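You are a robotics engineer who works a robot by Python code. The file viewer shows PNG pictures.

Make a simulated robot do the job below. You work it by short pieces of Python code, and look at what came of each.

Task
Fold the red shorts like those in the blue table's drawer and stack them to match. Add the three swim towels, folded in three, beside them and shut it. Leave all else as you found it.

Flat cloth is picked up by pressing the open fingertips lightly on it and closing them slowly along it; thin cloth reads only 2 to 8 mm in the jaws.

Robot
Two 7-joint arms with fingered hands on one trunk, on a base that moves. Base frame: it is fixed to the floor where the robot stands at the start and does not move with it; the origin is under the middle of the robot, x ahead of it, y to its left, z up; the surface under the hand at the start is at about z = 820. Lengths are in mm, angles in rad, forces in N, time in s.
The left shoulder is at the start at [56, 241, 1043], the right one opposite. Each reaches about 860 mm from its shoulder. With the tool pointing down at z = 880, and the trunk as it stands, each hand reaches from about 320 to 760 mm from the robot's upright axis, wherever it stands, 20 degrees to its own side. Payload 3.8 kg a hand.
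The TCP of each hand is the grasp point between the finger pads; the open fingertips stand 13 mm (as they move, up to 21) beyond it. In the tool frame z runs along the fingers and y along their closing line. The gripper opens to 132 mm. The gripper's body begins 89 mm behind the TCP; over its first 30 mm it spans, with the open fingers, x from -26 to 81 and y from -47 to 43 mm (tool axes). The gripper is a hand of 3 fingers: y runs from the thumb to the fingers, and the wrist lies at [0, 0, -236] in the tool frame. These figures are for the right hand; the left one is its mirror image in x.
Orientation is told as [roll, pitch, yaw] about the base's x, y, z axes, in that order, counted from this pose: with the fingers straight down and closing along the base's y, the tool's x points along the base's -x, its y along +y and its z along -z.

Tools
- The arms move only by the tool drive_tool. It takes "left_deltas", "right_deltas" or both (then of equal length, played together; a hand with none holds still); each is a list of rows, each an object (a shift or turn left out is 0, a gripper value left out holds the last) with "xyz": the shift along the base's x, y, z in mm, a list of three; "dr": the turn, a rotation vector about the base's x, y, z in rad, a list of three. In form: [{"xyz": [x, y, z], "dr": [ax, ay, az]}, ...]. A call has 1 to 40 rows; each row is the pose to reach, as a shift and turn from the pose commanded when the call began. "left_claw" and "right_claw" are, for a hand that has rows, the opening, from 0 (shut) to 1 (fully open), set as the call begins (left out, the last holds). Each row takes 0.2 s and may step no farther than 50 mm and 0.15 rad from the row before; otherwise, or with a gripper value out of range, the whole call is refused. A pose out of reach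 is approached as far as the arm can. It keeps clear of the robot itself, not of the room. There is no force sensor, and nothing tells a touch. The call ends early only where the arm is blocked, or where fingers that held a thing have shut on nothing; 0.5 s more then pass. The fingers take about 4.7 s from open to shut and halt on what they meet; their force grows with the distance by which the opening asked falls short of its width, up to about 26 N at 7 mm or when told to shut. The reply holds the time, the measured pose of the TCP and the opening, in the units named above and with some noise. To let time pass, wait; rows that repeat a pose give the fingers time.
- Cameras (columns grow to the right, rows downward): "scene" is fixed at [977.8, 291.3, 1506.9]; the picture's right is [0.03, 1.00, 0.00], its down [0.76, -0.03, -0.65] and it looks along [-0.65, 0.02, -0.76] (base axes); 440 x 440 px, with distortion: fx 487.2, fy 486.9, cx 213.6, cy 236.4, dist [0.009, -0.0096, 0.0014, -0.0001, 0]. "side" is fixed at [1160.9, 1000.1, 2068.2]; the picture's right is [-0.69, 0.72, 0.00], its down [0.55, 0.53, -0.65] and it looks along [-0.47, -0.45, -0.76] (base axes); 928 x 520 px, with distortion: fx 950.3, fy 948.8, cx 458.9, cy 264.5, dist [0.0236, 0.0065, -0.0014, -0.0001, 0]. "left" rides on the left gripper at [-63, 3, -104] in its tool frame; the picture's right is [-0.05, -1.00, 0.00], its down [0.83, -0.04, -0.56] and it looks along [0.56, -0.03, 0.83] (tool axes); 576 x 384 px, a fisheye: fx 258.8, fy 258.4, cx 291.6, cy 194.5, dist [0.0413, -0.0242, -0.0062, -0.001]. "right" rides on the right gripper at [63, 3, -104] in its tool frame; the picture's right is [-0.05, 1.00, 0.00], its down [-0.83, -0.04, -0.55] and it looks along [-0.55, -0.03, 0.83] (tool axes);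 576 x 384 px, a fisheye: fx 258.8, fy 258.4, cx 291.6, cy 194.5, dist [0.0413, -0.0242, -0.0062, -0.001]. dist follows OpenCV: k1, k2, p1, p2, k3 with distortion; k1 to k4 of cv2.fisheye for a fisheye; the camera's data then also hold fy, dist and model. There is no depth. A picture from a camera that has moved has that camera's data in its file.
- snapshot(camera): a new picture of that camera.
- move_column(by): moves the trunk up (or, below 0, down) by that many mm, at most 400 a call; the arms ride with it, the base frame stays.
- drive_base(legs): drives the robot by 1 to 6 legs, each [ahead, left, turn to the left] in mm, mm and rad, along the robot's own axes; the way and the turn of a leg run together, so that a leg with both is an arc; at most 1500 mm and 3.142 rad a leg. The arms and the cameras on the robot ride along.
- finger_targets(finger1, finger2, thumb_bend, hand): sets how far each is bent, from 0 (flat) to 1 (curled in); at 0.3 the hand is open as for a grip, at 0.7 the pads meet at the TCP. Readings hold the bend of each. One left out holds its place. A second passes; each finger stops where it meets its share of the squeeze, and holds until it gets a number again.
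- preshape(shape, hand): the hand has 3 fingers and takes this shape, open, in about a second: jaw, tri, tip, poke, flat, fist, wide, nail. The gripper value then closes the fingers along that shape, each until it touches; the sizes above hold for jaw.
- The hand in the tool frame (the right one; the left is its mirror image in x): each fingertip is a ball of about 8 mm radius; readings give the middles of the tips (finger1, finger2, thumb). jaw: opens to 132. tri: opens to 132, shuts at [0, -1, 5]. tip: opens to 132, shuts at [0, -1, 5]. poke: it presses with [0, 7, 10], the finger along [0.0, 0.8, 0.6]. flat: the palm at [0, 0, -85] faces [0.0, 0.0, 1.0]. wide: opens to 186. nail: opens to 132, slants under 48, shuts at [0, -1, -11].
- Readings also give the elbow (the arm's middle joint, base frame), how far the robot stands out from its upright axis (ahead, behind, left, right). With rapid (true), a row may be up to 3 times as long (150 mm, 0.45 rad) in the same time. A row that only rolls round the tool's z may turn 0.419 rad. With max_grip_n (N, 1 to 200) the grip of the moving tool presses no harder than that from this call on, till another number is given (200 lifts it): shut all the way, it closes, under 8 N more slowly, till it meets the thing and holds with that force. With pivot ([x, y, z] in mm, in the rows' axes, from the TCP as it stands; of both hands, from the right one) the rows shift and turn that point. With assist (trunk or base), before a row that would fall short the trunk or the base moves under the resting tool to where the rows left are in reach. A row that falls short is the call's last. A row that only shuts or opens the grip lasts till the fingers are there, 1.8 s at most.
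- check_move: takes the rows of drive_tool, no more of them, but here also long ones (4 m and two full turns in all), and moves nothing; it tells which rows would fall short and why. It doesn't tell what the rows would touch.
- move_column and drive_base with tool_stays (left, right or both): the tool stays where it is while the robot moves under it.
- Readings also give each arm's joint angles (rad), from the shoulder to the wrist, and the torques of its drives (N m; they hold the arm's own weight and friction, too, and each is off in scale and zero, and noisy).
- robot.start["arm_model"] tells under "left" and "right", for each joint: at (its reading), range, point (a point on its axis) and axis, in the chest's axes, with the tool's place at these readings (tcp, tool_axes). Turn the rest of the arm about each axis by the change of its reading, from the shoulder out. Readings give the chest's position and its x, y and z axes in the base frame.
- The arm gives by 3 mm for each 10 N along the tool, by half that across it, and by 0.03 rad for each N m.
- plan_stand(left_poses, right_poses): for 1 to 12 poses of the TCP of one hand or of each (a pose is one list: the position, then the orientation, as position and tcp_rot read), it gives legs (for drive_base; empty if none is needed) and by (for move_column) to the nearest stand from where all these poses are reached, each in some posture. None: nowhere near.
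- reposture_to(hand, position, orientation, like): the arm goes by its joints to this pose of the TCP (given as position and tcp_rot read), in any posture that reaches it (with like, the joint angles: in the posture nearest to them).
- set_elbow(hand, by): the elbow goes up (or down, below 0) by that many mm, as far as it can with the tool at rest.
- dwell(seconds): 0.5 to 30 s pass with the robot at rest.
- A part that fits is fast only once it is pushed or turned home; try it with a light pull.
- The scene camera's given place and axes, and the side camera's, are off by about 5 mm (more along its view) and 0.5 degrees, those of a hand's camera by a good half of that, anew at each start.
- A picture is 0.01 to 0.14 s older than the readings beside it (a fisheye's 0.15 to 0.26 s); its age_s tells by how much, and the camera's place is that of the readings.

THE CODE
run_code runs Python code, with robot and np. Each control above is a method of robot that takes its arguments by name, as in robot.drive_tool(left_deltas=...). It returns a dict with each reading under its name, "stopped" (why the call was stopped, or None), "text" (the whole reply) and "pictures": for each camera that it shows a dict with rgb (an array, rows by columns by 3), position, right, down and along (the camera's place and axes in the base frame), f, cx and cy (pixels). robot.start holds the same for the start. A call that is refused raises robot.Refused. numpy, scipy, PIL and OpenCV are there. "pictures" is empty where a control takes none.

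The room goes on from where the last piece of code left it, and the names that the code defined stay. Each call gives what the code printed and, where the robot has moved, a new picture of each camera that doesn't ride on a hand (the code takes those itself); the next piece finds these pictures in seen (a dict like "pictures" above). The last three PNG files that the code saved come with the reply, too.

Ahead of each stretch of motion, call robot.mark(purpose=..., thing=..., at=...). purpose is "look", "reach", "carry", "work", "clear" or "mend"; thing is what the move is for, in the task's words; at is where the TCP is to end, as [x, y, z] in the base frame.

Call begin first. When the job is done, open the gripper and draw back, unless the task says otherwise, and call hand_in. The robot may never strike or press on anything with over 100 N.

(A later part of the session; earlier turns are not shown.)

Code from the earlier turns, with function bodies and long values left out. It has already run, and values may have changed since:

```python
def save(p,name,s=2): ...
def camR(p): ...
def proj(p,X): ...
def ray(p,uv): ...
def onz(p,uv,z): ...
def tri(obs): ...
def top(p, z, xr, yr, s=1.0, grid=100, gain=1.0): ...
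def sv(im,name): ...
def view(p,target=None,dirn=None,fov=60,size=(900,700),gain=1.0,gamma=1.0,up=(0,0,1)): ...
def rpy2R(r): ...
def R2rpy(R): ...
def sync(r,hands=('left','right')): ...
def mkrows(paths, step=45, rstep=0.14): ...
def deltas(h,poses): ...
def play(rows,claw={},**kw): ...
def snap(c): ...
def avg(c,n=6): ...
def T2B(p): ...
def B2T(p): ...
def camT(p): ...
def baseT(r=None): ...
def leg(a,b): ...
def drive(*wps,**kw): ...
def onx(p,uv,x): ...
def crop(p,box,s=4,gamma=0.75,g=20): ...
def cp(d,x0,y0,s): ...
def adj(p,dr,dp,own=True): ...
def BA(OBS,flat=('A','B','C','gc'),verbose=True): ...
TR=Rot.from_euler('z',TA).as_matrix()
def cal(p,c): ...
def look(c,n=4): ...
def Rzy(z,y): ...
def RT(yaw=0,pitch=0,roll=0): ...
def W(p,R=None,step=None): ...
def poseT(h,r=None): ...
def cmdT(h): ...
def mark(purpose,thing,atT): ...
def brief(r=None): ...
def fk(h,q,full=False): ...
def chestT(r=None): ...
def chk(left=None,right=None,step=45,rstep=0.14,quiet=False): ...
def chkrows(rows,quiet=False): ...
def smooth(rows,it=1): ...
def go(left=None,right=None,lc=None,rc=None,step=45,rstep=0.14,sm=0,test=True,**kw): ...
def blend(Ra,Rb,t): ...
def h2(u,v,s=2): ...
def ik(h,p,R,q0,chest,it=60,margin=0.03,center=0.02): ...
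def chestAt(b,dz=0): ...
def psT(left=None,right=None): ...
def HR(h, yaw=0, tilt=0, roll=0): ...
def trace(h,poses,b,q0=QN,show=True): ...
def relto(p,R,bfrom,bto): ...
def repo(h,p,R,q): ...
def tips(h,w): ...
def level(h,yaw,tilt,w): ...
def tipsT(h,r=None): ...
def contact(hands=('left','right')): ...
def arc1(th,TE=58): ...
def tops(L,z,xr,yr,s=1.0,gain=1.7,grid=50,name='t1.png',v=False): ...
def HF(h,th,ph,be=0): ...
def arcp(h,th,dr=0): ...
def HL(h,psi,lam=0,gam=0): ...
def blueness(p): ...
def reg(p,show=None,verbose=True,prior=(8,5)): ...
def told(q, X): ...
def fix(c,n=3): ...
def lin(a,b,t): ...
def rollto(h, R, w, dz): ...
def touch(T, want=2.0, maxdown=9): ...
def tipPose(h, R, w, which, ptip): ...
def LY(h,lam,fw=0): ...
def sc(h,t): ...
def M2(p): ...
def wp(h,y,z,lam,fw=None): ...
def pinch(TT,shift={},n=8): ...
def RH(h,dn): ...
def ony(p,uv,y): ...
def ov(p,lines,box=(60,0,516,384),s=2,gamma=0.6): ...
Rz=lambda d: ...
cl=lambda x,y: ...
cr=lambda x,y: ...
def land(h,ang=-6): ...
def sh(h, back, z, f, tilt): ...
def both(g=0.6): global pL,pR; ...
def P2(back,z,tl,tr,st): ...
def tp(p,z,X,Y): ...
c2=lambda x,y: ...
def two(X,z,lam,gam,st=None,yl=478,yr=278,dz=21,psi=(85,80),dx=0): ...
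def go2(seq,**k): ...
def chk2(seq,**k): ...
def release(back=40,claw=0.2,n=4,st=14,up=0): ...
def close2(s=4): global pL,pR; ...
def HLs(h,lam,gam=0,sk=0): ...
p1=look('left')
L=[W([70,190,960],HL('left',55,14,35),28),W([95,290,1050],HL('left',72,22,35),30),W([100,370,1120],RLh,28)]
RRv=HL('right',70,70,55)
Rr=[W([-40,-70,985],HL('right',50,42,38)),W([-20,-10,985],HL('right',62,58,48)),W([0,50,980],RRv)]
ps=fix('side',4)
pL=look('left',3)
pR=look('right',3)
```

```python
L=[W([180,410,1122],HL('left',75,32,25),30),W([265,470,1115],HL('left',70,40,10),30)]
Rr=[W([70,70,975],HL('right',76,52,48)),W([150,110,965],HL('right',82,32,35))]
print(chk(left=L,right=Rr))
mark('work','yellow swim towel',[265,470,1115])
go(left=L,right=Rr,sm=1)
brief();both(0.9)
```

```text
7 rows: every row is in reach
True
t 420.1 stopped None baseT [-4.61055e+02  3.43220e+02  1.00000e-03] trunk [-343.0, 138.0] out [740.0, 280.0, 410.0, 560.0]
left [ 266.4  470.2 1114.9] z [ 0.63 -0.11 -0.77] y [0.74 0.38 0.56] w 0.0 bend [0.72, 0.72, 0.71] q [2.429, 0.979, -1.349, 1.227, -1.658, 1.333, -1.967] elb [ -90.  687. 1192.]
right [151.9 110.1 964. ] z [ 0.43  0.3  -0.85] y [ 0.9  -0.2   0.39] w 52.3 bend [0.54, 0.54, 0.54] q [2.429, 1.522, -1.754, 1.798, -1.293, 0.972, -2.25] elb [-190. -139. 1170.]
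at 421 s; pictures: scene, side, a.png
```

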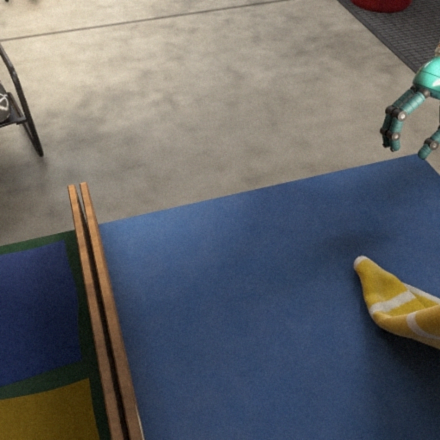

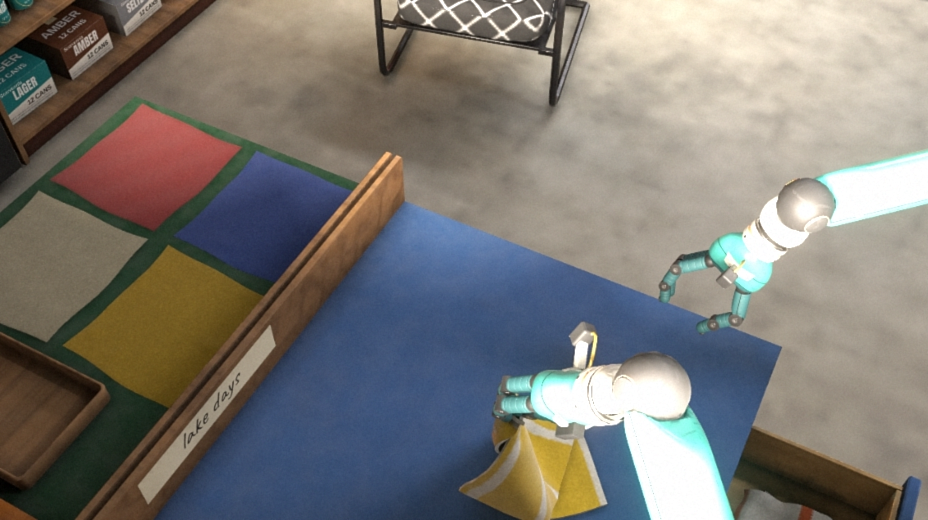

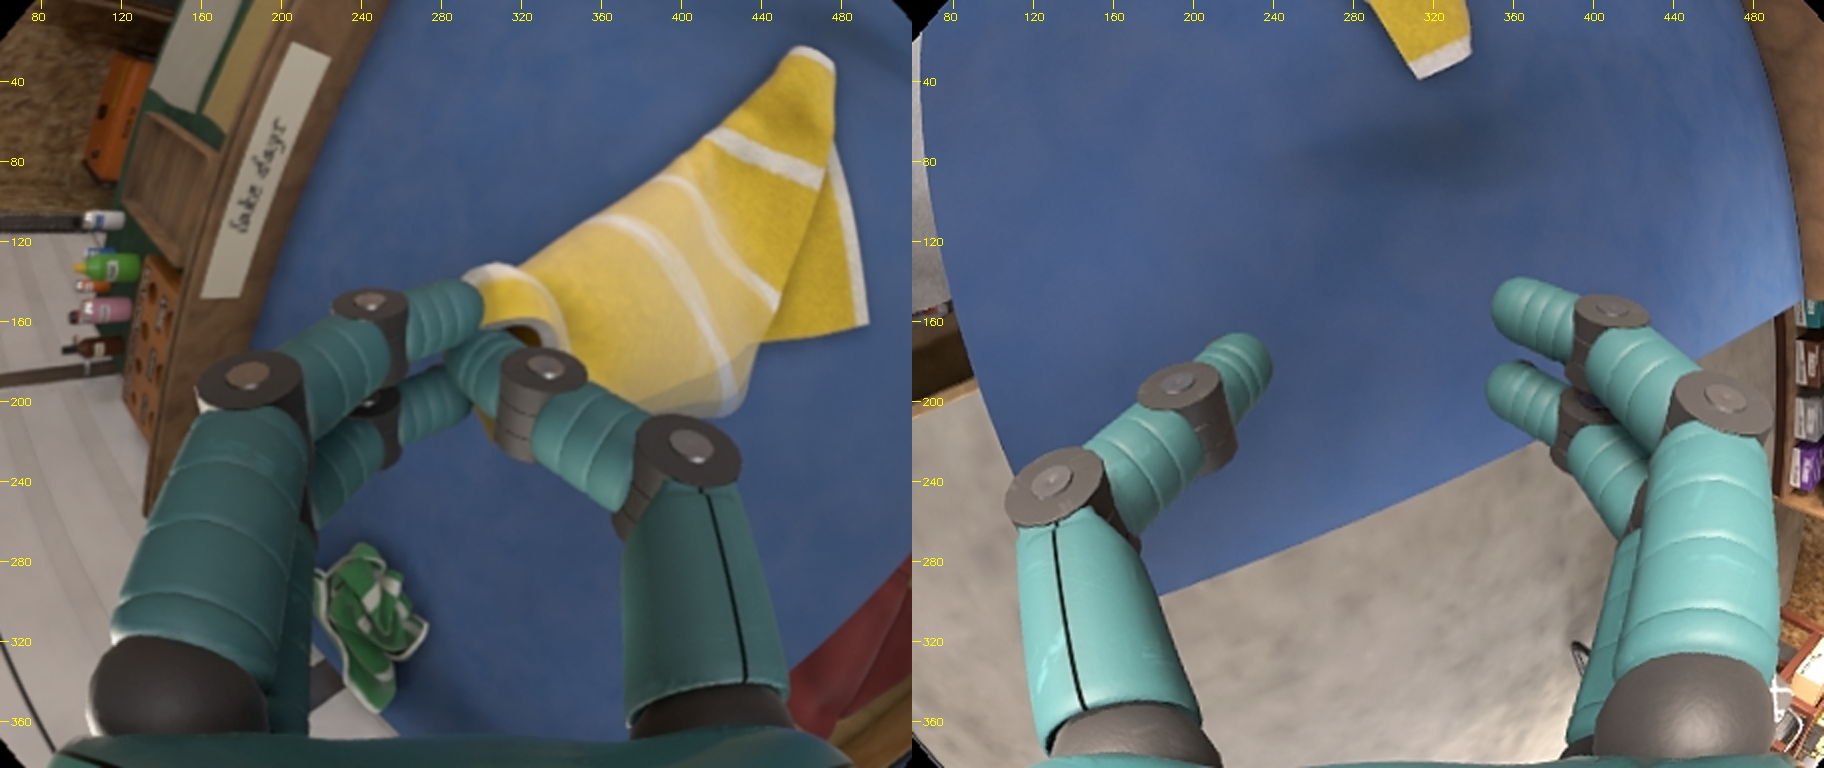

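```python
ps=fix('side',3);pc=fix('scene',3)
tops([pL,pc],820,(100,400),(180,520),2.6,gain=1.2,name='t1.png')
print('D',onz(pL,cl(868,323),816),onz(ps,[(606,503)],823))
print('C',onz(pR,cr(1418,79),830),onz(pR,cr(1472,52),840))
```

```text
D [[141.612524   381.51251745 816.        ]] [[144.99892273 385.07233097 823.        ]]
C [[263.18891676 222.26743329 830.        ]] [[296.07303577 233.42732325 840.        ]]
at 424 s; pictures: t1.png
```

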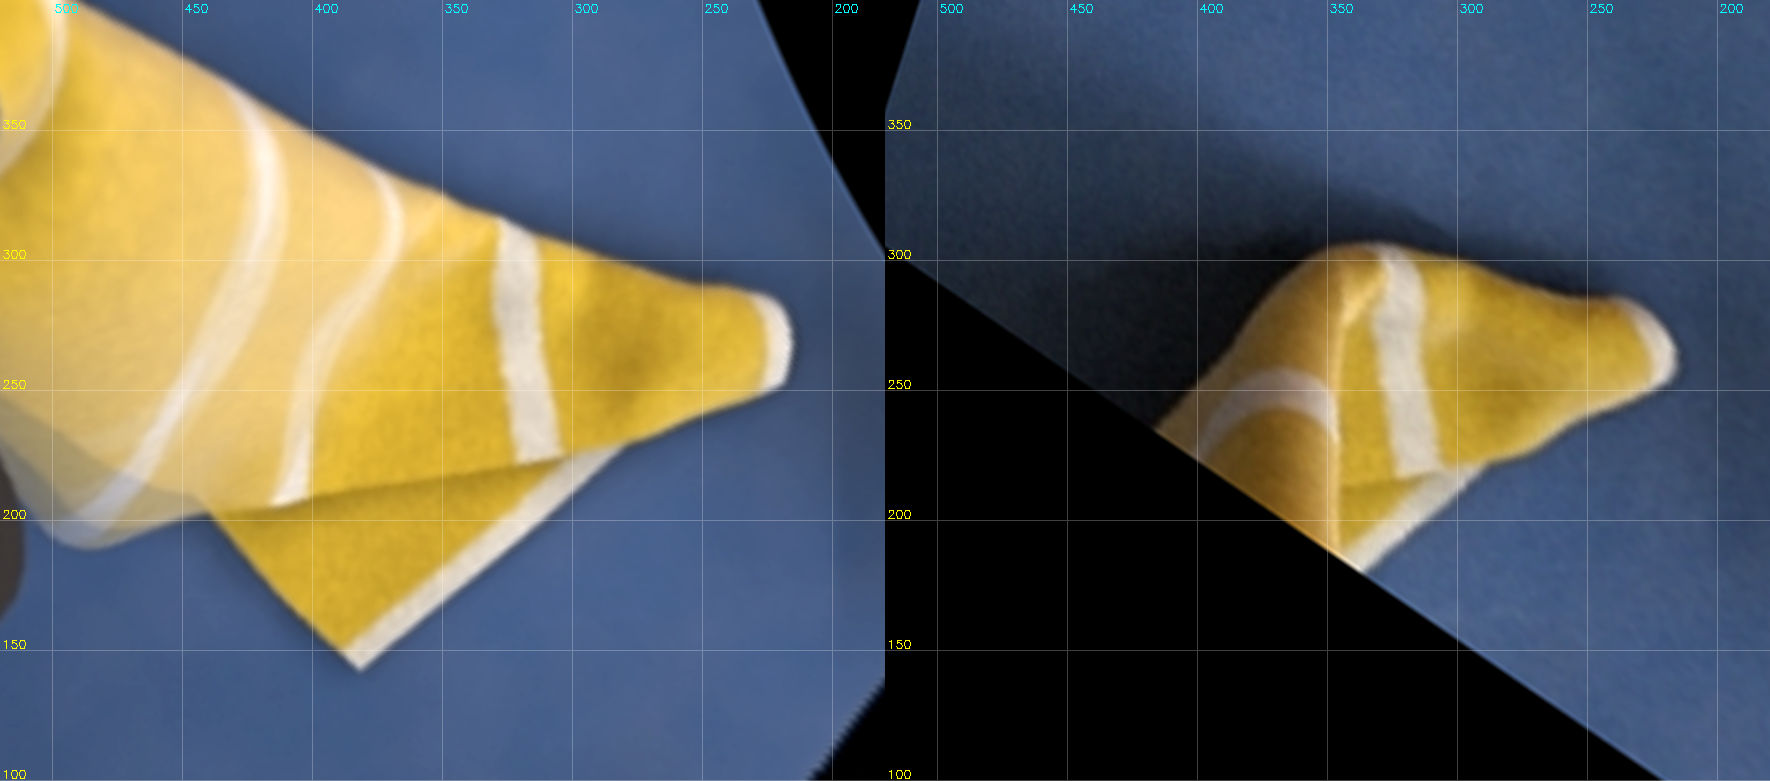

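```python
RLd=HL('left',70,34,-5)
L=[W([283,535,1050],HL('left',70,38,5),35),W([303,605,960],RLd,35),W([316,650,880],RLd,28)]
RC=HL('right',88,22,25)
Rr=[W([200,160,940],HL('right',85,28,30)),W([240,205,915],RC),W([255,225,895],RC)]
w=42
RD_,oD=rollto('left',HR('left',-51,0,0),w,2.5)
pD=np.array([175,373,814.5-oD.min()])
L2=[W([295,640,925],HL('left',68,28,0),25),W([215,480,935],HL('left',58,12,10),45),W(pD+[0,8,50],RD_,35)]
print(chk(left=L+L2+[W(pD,RD_)],right=Rr+[Rr[-1]]*3+[W([272,243,842],RC)]))
mark('work','yellow swim towel',[316,650,880])
go(left=L,right=Rr,sm=1)
H=cmdT('left');play({'left':[W(H[0]+[-i,0,i],H[1]) for i in (1,2,3)]},{'left':w/132})
mark('reach','yellow swim towel',pD)
go(left=L2,sm=1)
brief();both(0.9)
```

```text
24 rows: every row is in reach
True
t 430.8 stopped None baseT [-4.61055e+02  3.43220e+02  1.00000e-03] trunk [-343.0, 138.0] out [760.0, 280.0, 320.0, 410.0]
left [176.  381.8 878.6] z [ 0.05  0.04 -1.  ] y [0.77 0.63 0.06] w 43.0 bend [0.57, 0.57, 0.57] q [2.224, 0.613, -1.464, 1.038, -1.417, 1.573, -1.559] elb [ -42.  587. 1108.]
right [255.8 225.4 894.1] z [ 0.34  0.16 -0.93] y [ 0.94 -0.07  0.33] w 52.3 bend [0.54, 0.54, 0.54] q [2.323, 0.902, -1.778, 1.196, -1.267, 1.045, -2.36] elb [ -67.   15. 1147.]
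at 431 s; pictures: scene, side, a.png
```

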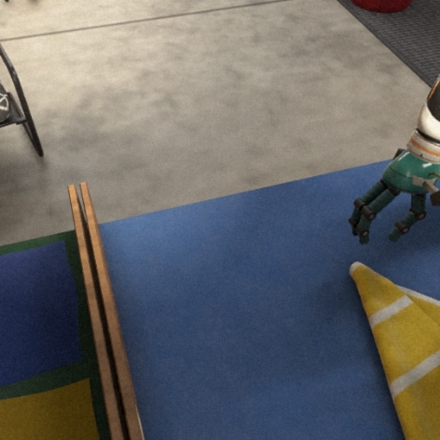

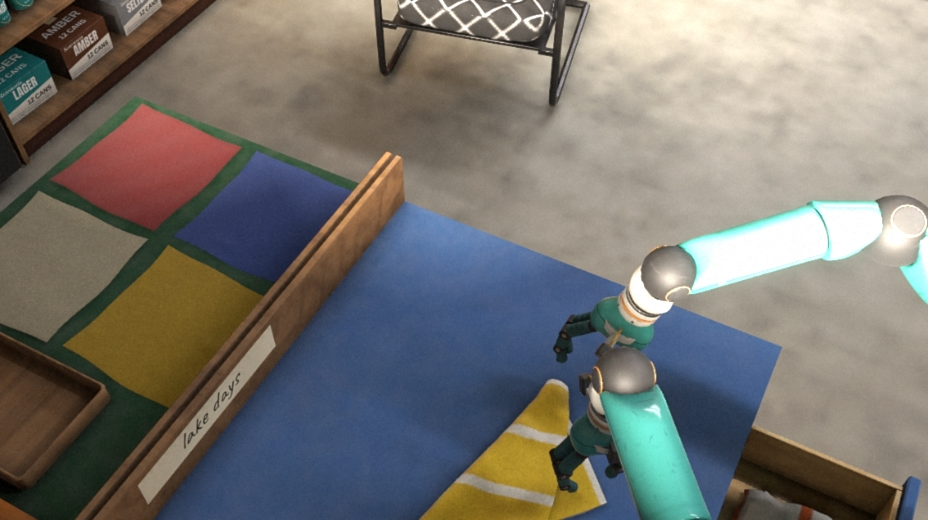

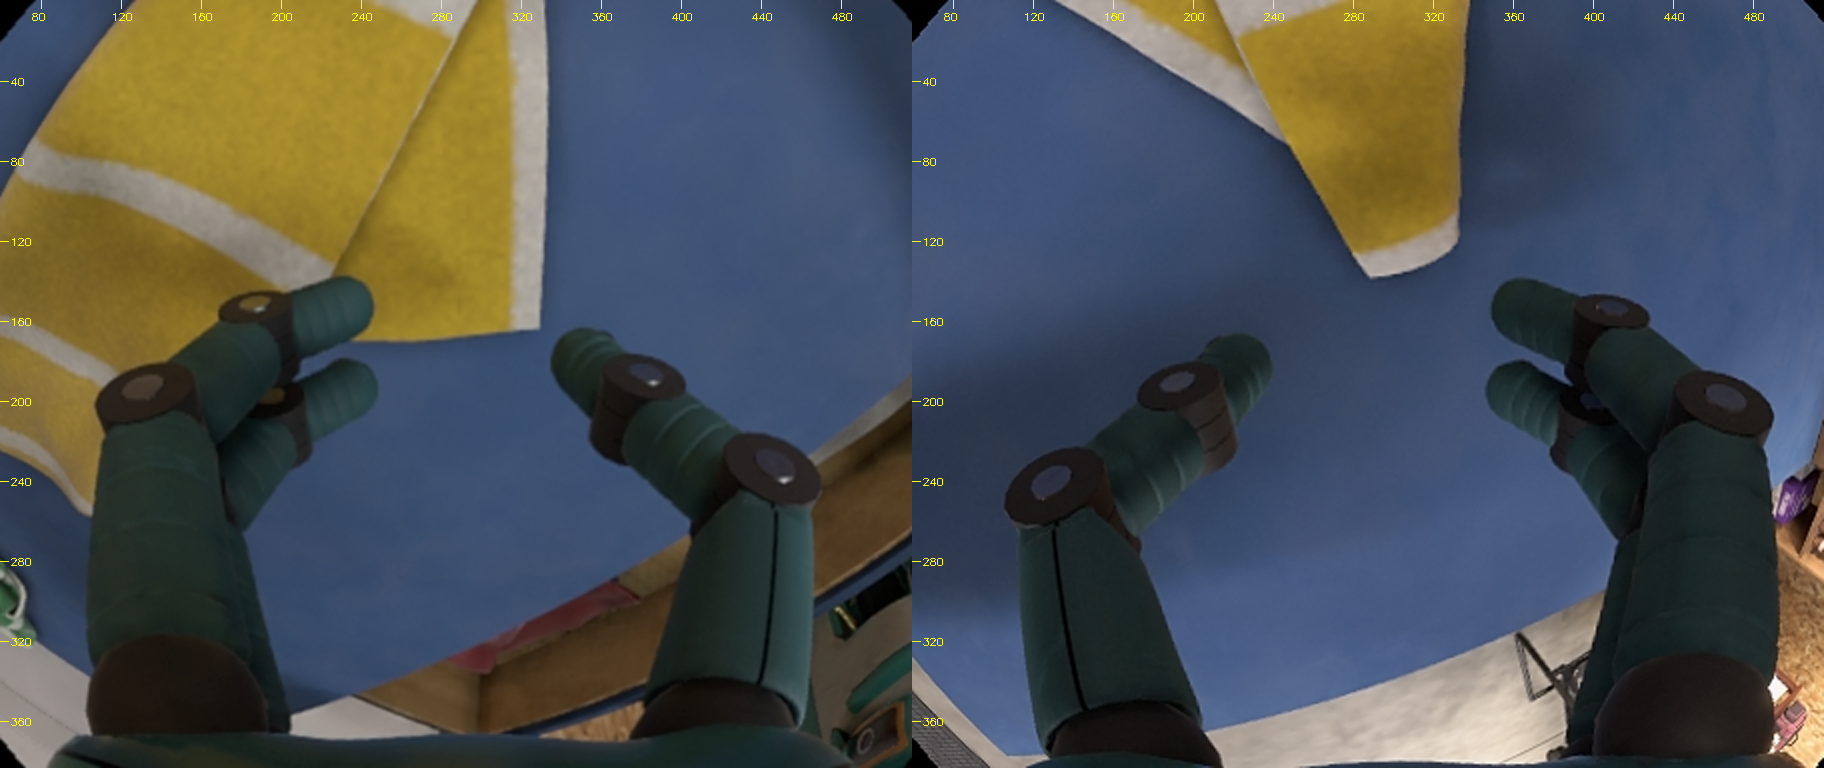

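```python
tops([pL],816,(110,260),(280,450),4,gain=1.3,name='t1.png');tops([pR],832,(200,340),(190,340),4,gain=1.3,name='t2.png')
print('D',onz(pL,cl(541,328),816),onz(pL,cl(548,100),816),onz(pL,cl(400,341),816))
for z in (826,835,845): print('C',z,onz(pR,cr(1369,277),z),onz(pR,cr(1458,240),z))
ps=fix('side',3);pc=fix('scene',3)
sv(np.hstack([crop(ps,(520,360,600,440),8,0.8,10),crop(pc,(330,245,410,325),8,0.8,10)]),'b.png')
def camT(h,p,R): return p+R@np.array([72 if h=='right' else -72,3,-106])
for yl,yr in ((-51,88),(-62,75),(-70,72)):
    a=camT('left',np.array([172,372,828.]),HR('left',yl,0,0));b=camT('right',np.array([275,243,842.]),HL('right',yr,21,15));print(a.round(),b.round(),np.linalg.norm(a-b))
```

```text
D [[139.79530479 378.75089658 816.        ]] [[195.46123178 320.91742265 816.        ]] [[173.79133947 419.24168859 816.        ]]
C 826 [[277.93628572 231.61647278 826.        ]] [[314.0828936  239.85066031 826.        ]]
C 835 [[275.18871918 233.52893884 835.        ]] [[309.45809669 241.3354938  835.        ]]
C 845 [[272.13586747 235.65390113 845.        ]] [[304.31943346 242.98530878 845.        ]]
[220. 318. 934.] [242. 305. 950.] 30.5189856604476
[208. 310. 934.] [257. 301. 955.] 53.83380742888018
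[199. 305. 934.] [261. 300. 956.] 65.3090333260503
at 431 s; pictures: t1.png, t2.png, b.png
```

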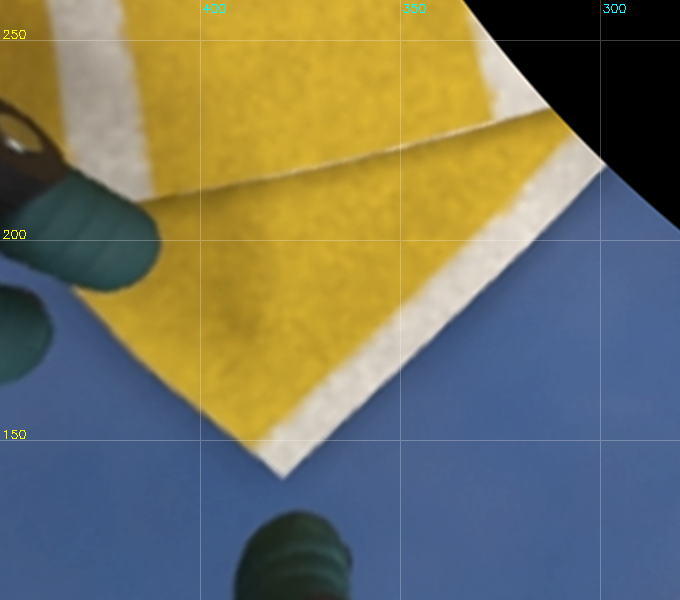

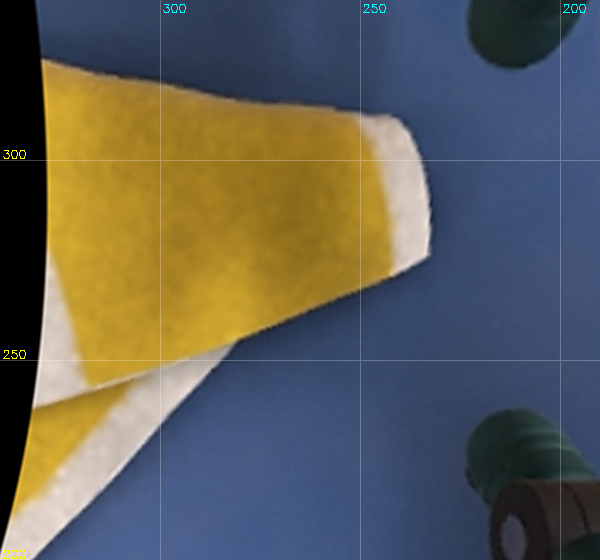

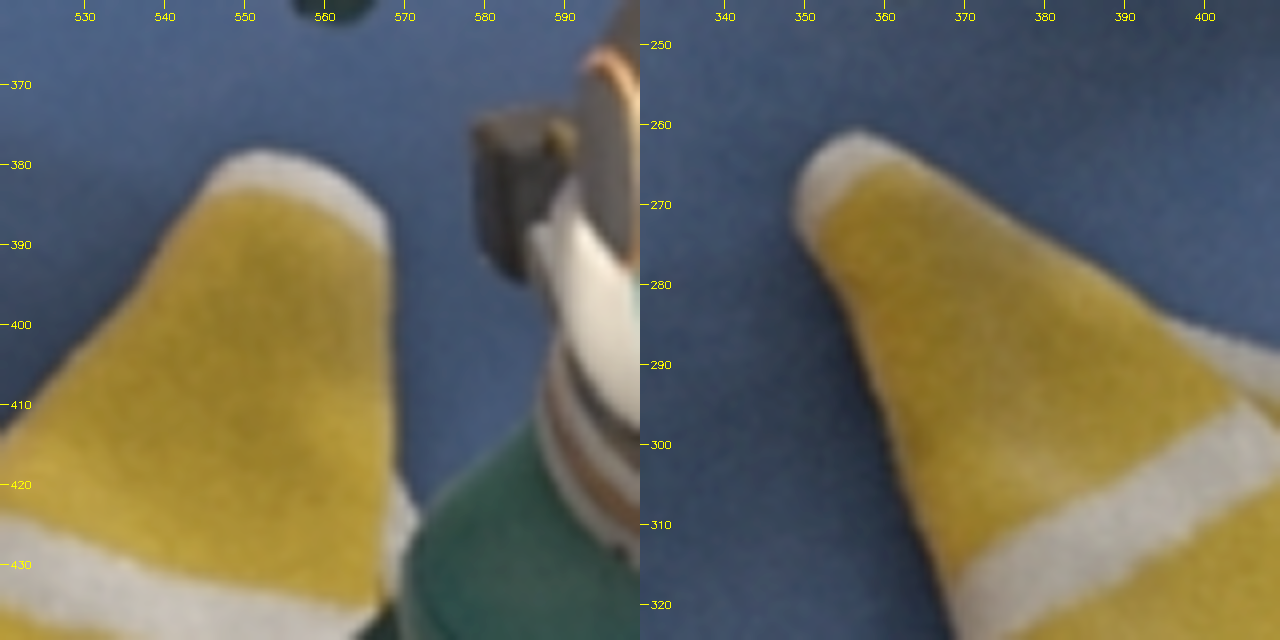

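```python
RD_,oD=rollto('left',HR('left',-47,0,0),w,3.2)
TT={'left':[np.array([170,374,814-oD.min()]),RD_]}
print(TT['left'][0]+tips('left',w)@RD_.T)
go(left=[W(TT['left'][0]+[0,0,12],RD_,20),W(*TT['left'],7)])
touch(TT)
p1=look('left')
pinch(TT,{'left':[0,0,0]},n=9)
p2=look('left')
mark('work','yellow swim towel',[100,385,862])
go(left=[W(TT['left'][0]+[-2,0,14],RD_,8),W([140,378,858],HL('left',58,4,0),18),W([100,385,862],HL('left',72,6,10),18)],sm=1)
brief();both(0.9)
sv(np.hstack([crop(p1,(160,60,420,300),3,0.9,40),crop(p2,(160,60,420,300),3,0.9,40)]),'b.png')
```

```text
[[198.87282517 384.51641552 825.2       ]
 [182.50486453 402.06890436 825.2       ]
 [148.32862632 353.79111711 822.        ]]
{'left': (array([170. , 374. , 828.2]), np.float64(1.2))}
Traceback (most recent call last):
  File "code185", line 6, in <module>
    p1=look('left')
  File "code15", line 4, in look
    def look(c,n=4): return cal(avg(c,n),c)
                            ~~~^^^^^^^^^^^^
  File "code15", line 3, in cal
    def cal(p,c): return adj(camT(p),CAL[c][:3]*1e-3,CAL[c][3:])
                             ~~~~^^^
TypeError: camT() missing 2 required positional arguments: 'p' and 'R'
at 432 s; pictures: scene, side
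```

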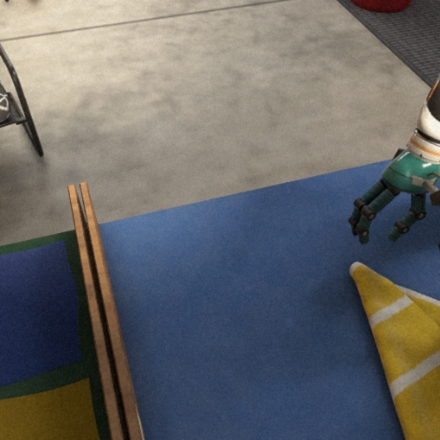

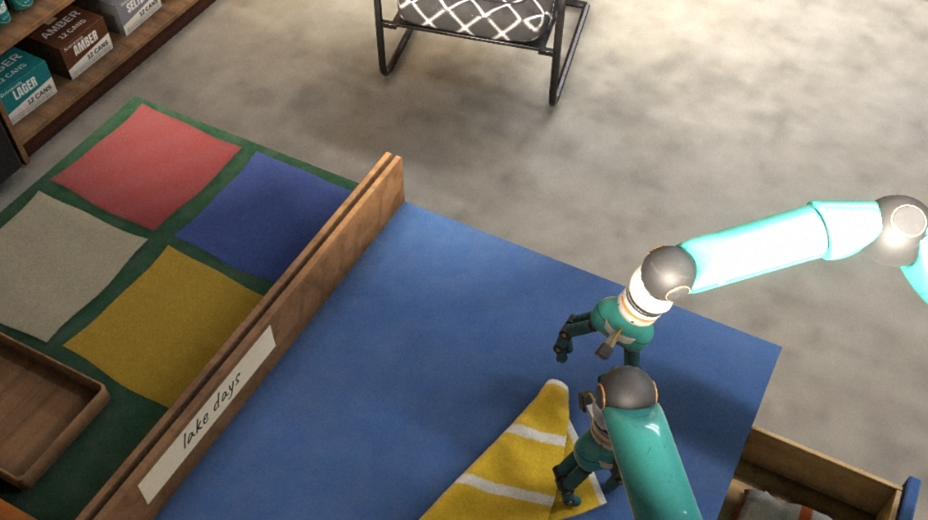

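```python
import linecache
def camT(p):
    q=dict(p);q['position']=B2T(p['position'])
    for k in ('right','down','along'): q[k]=np.array(p[k])@TR
    return q
p1=look('left')
TT['left'][0][2]-=1.5
pinch(TT,{'left':[0,0,0]},n=9)
p2=look('left')
mark('work','yellow swim towel',[100,385,862])
go(left=[W(TT['left'][0]+[-2,0,14],RD_,8),W([140,378,858],HL('left',58,4,0),18),W([100,385,862],HL('left',72,6,10),18)],sm=1)
brief();both(0.9)
sv(np.hstack([crop(p1,(160,60,420,300),3,0.9,40),crop(p2,(160,60,420,300),3,0.9,40)]),'b.png')
```

```text
t 436.2 stopped None baseT [-4.61082e+02  3.43124e+02  1.00000e-03] trunk [-343.0, 138.0] out [760.0, 280.0, 380.0, 410.0]
left [100.2 385.9 863. ] z [ 0.1  -0.02 -0.99] y [0.95 0.31 0.09] w 0.8 bend [0.72, 0.72, 0.69] q [2.189, 0.836, -1.457, 1.587, -1.461, 1.443, -1.599] elb [ -54.  659. 1114.]
right [256.4 224.5 894.6] z [ 0.34  0.16 -0.93] y [ 0.94 -0.07  0.33] w 52.3 bend [0.54, 0.54, 0.54] q [2.32, 0.901, -1.778, 1.194, -1.267, 1.045, -2.361] elb [ -67.   15. 1147.]
at 436 s; pictures: scene, side, a.png, b.png
```

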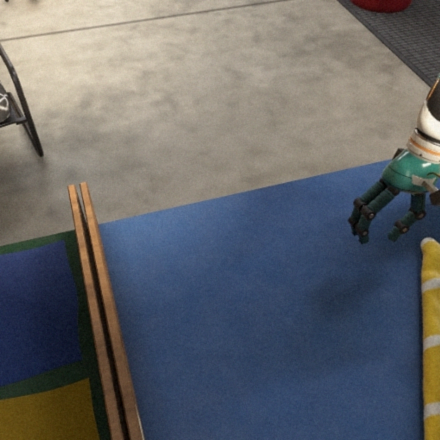

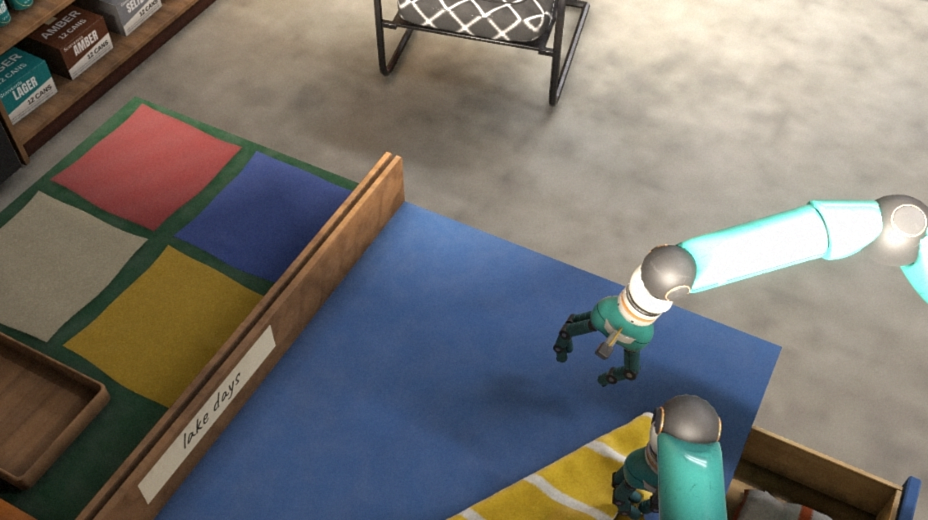

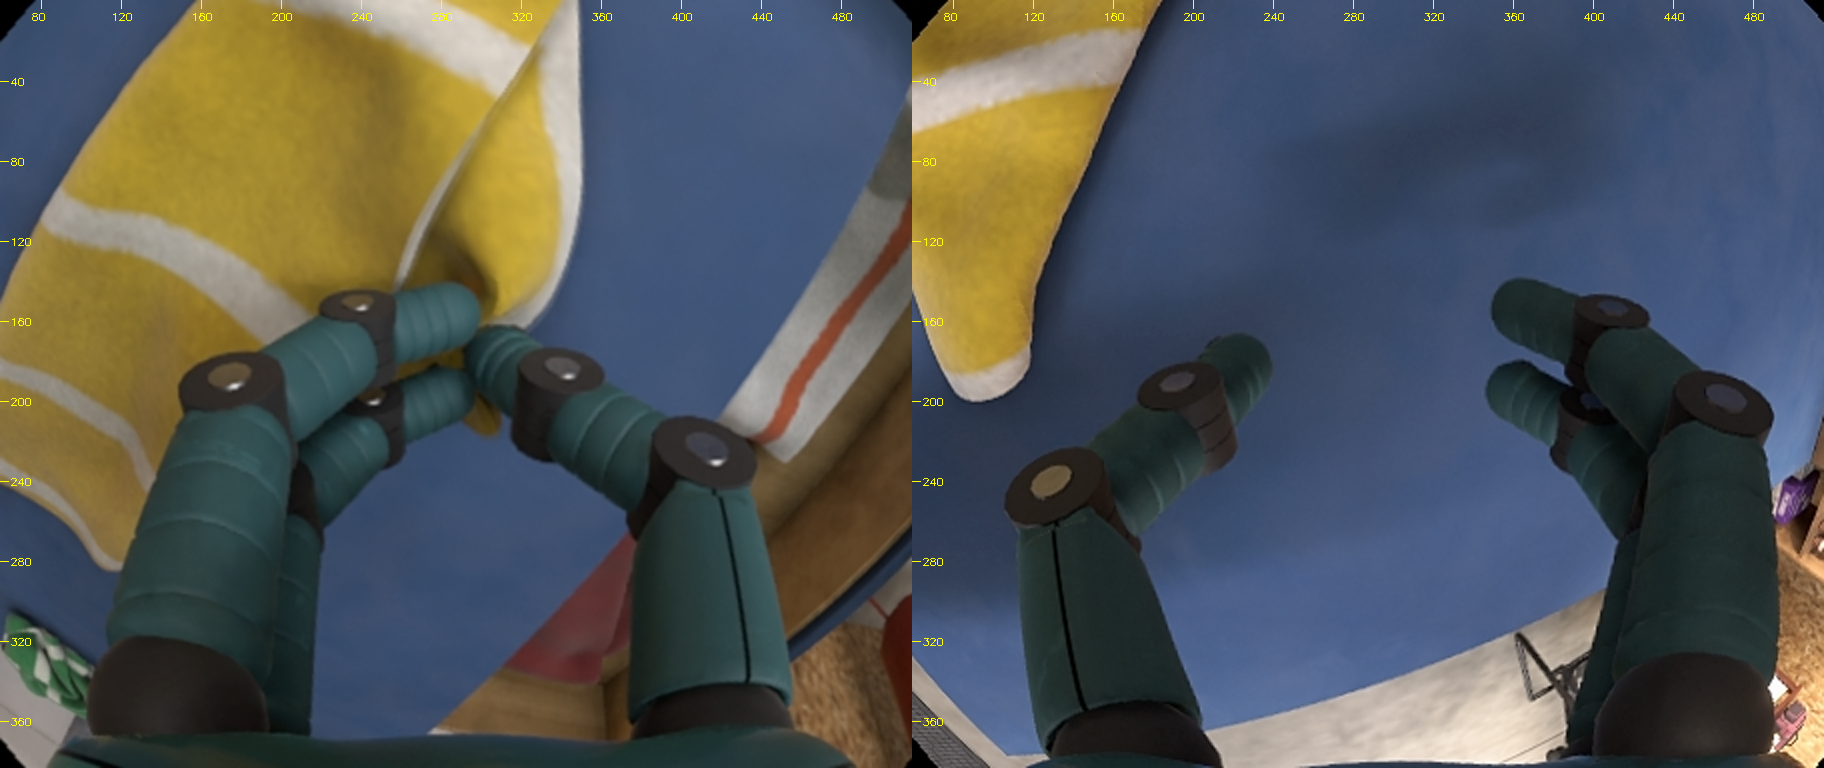

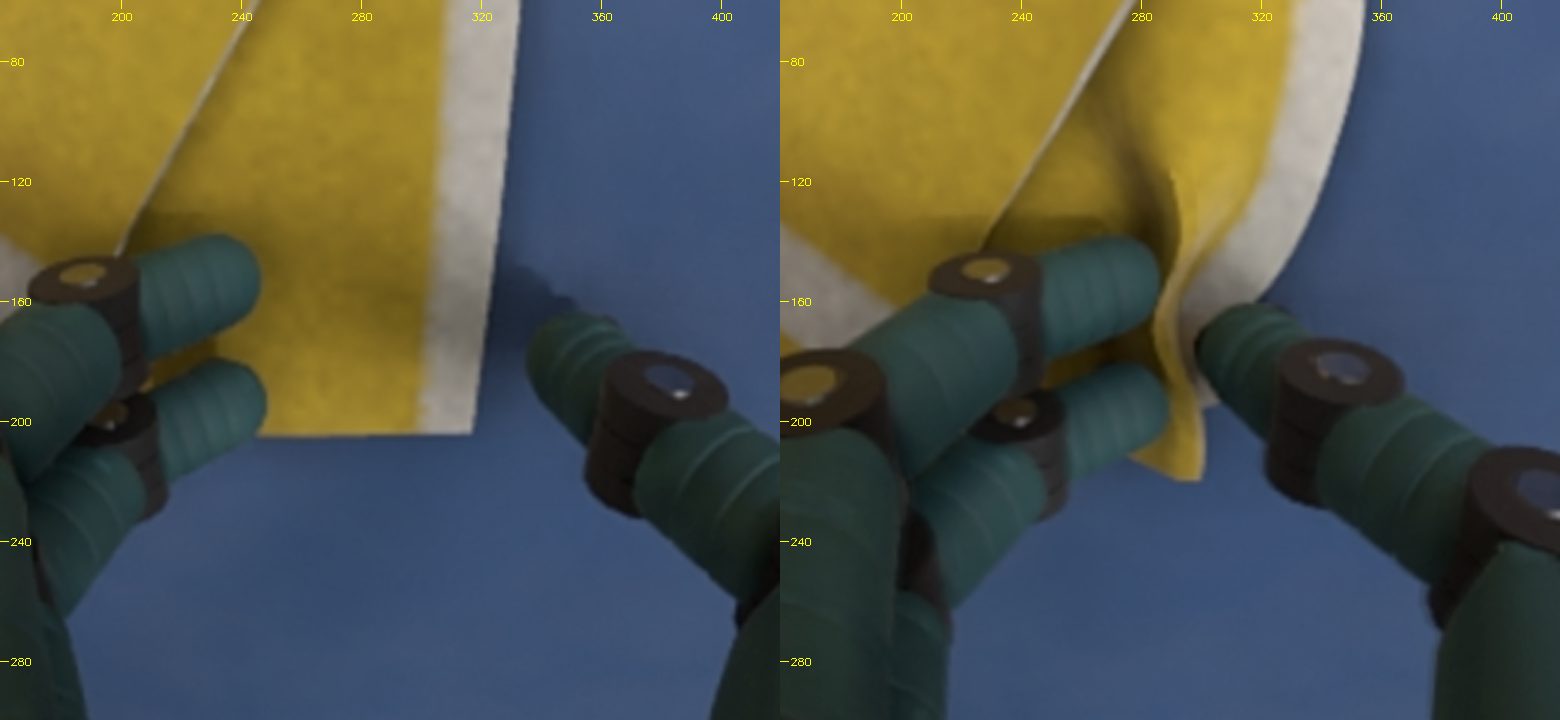

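```python
ps=fix('side',3);pc=fix('scene',3)
tops([pR],834,(90,240),(190,340),4,gain=1.3,name='t2.png');tops([pc,ps],830,(90,240),(190,340),4,gain=1.3,name='t1.png')
for z in (826,835,845): print('C',z,onz(pR,cr(957,395),z),onz(pR,cr(1030,365),z))
```

```text
C 826 [[123.17090255 224.20084112 826.        ]] [[155.7146037  227.18008923 826.        ]]
C 835 [[128.48011911 226.44235072 835.        ]] [[159.33466995 229.26696374 835.        ]]
C 845 [[134.37924861 228.93291694 845.        ]] [[163.35696578 231.5857132  845.        ]]
at 436 s; pictures: t2.png, t1.png
```

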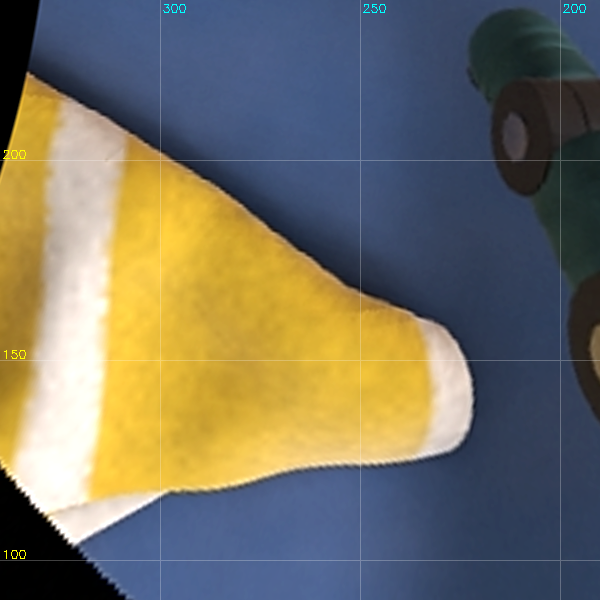

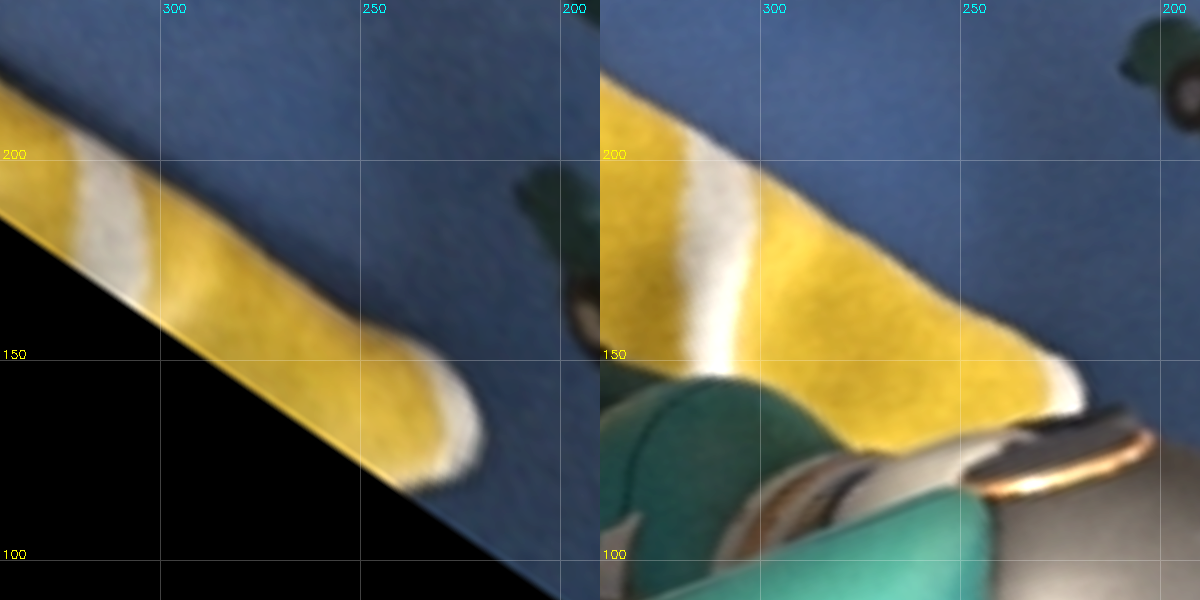

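```python
wC=52
RC,oC=rollto('right',HR('right',76,12,0),wC,0);print(oC)
pC=np.array([142,241,824.5-oC.min()])
mark('reach','yellow swim towel',pC)
go(left=[W([100,387,862],HL('left',75,28,65))],right=[W([175,228,888],blend(cmdT('right')[1],RC,0.7) if False else RC,30),W(pC+[0,-5,28],RC,20)],sm=1)
brief();both(0.9)
tops([pR],834,(90,240),(190,340),4,gain=1.3,name='t2.png')
```

```text
[ -8.70430894 -13.69418952 -13.69418952]
t 437.7 stopped None baseT [-4.61082e+02  3.43124e+02  1.00000e-03] trunk [-343.0, 138.0] out [700.0, 280.0, 470.0, 430.0]
left [100.9 386.9 863. ] z [ 0.2  -0.43 -0.88] y [0.96 0.28 0.08] w 0.7 bend [0.72, 0.72, 0.69] q [1.981, 1.107, -1.311, 1.831, -1.494, 1.044, -1.7] elb [ -89.  751. 1079.]
right [176.4 227.8 887.3] z [ 0.1   0.19 -0.98] y [ 0.97 -0.25  0.05] w 52.3 bend [0.54, 0.54, 0.54] q [2.354, 0.974, -1.789, 1.339, -1.089, 1.192, -2.135] elb [ -78.   -4. 1157.]
at 438 s; pictures: scene, side, a.png, t2.png
```

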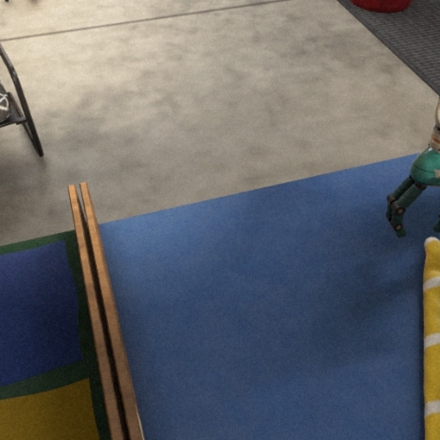

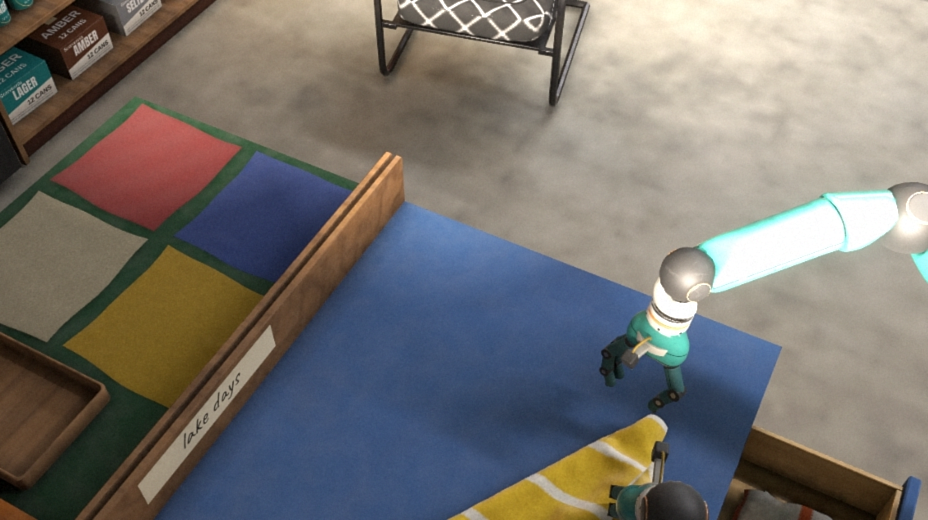

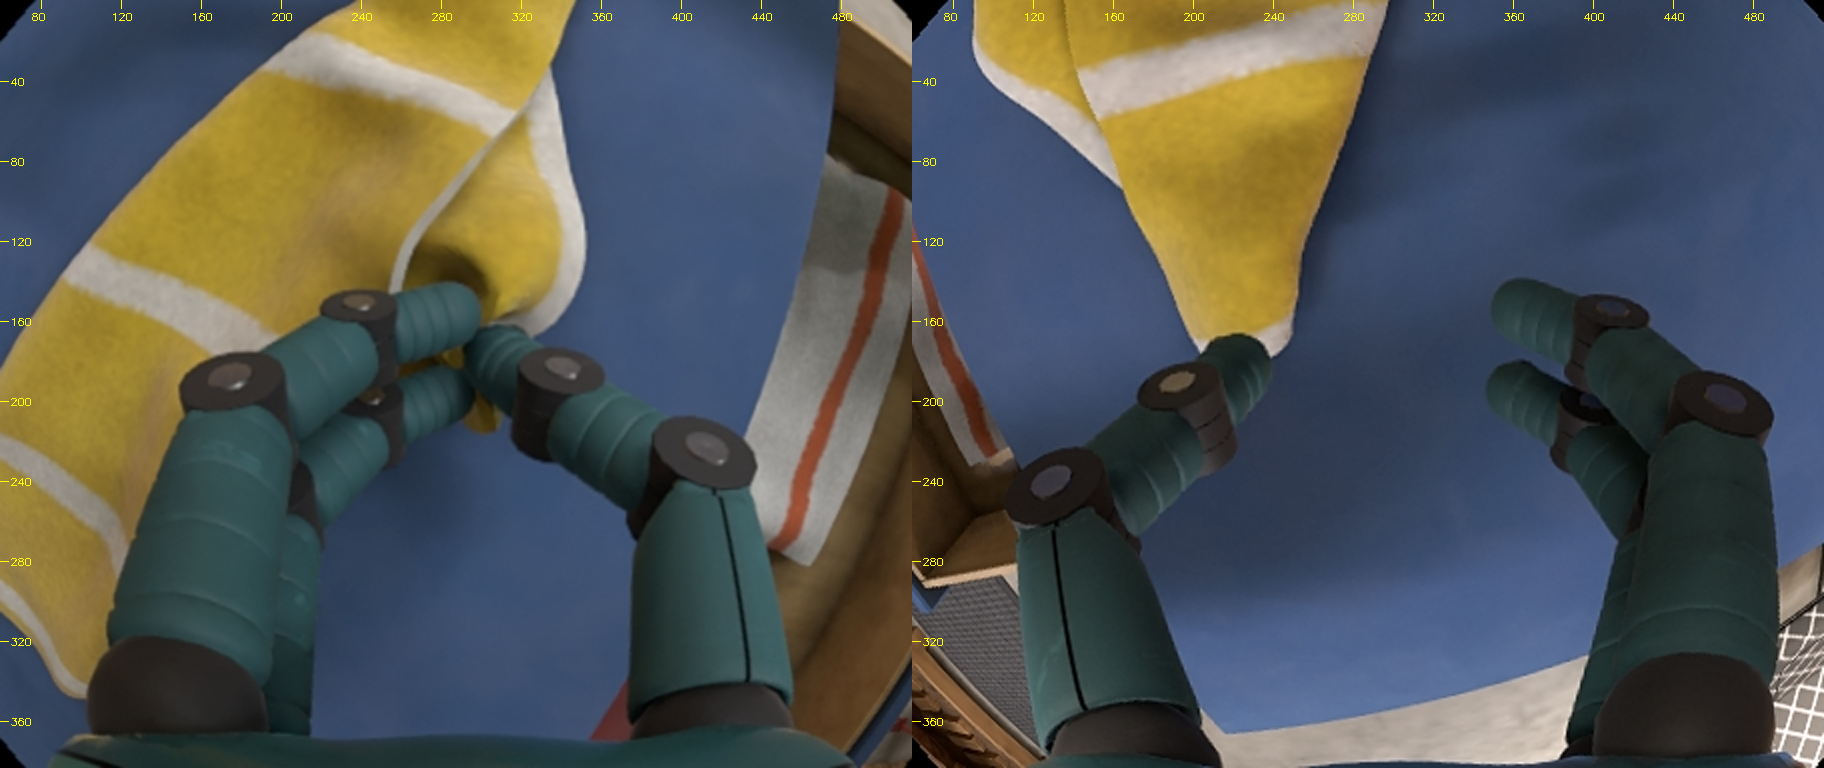

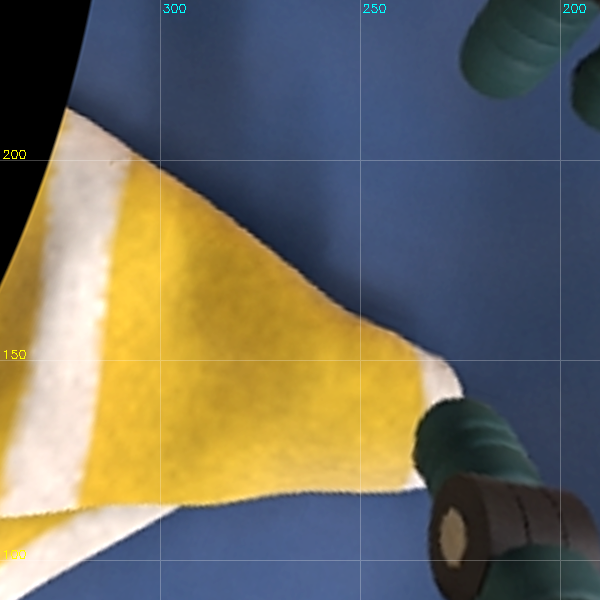

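```python
L=[W([115,390,960],HL('left',78,28,55),35),W([120,410,1120],HL('left',85,35,45),40),W([90,430,1255],HL('left',90,42,40),35)]
Rr=[W([150,180,940],HL('right',68,32,62)),W([90,150,1020],HL('right',55,58,58)),W([50,170,1060],HL('right',50,74,58))]
print(chk(left=L,right=Rr))
mark('work','yellow swim towel',[90,430,1255])
go(left=L,right=Rr,sm=1)
brief();both(0.9);pR1=pR
```

```text
12 rows: every row is in reach
True
t 441.3 stopped None baseT [-4.61082e+02  3.43124e+02  1.00000e-03] trunk [-343.0, 138.0] out [570.0, 280.0, 460.0, 620.0]
left [  90.7  429.7 1255.9] z [ 0.51 -0.43 -0.74] y [0.85 0.13 0.51] w 0.6 bend [0.72, 0.72, 0.69] q [2.601, 1.145, -1.058, 1.457, -1.311, 1.566, -2.073] elb [-139.  728. 1235.]
right [  50.4  169.5 1059. ] z [ 0.51  0.82 -0.28] y [ 0.82 -0.56 -0.13] w 52.3 bend [0.54, 0.54, 0.54] q [2.206, 1.955, -1.573, 2.22, -0.4, 0.361, -2.384] elb [-312. -198. 1134.]
at 442 s; pictures: scene, side, a.png
```

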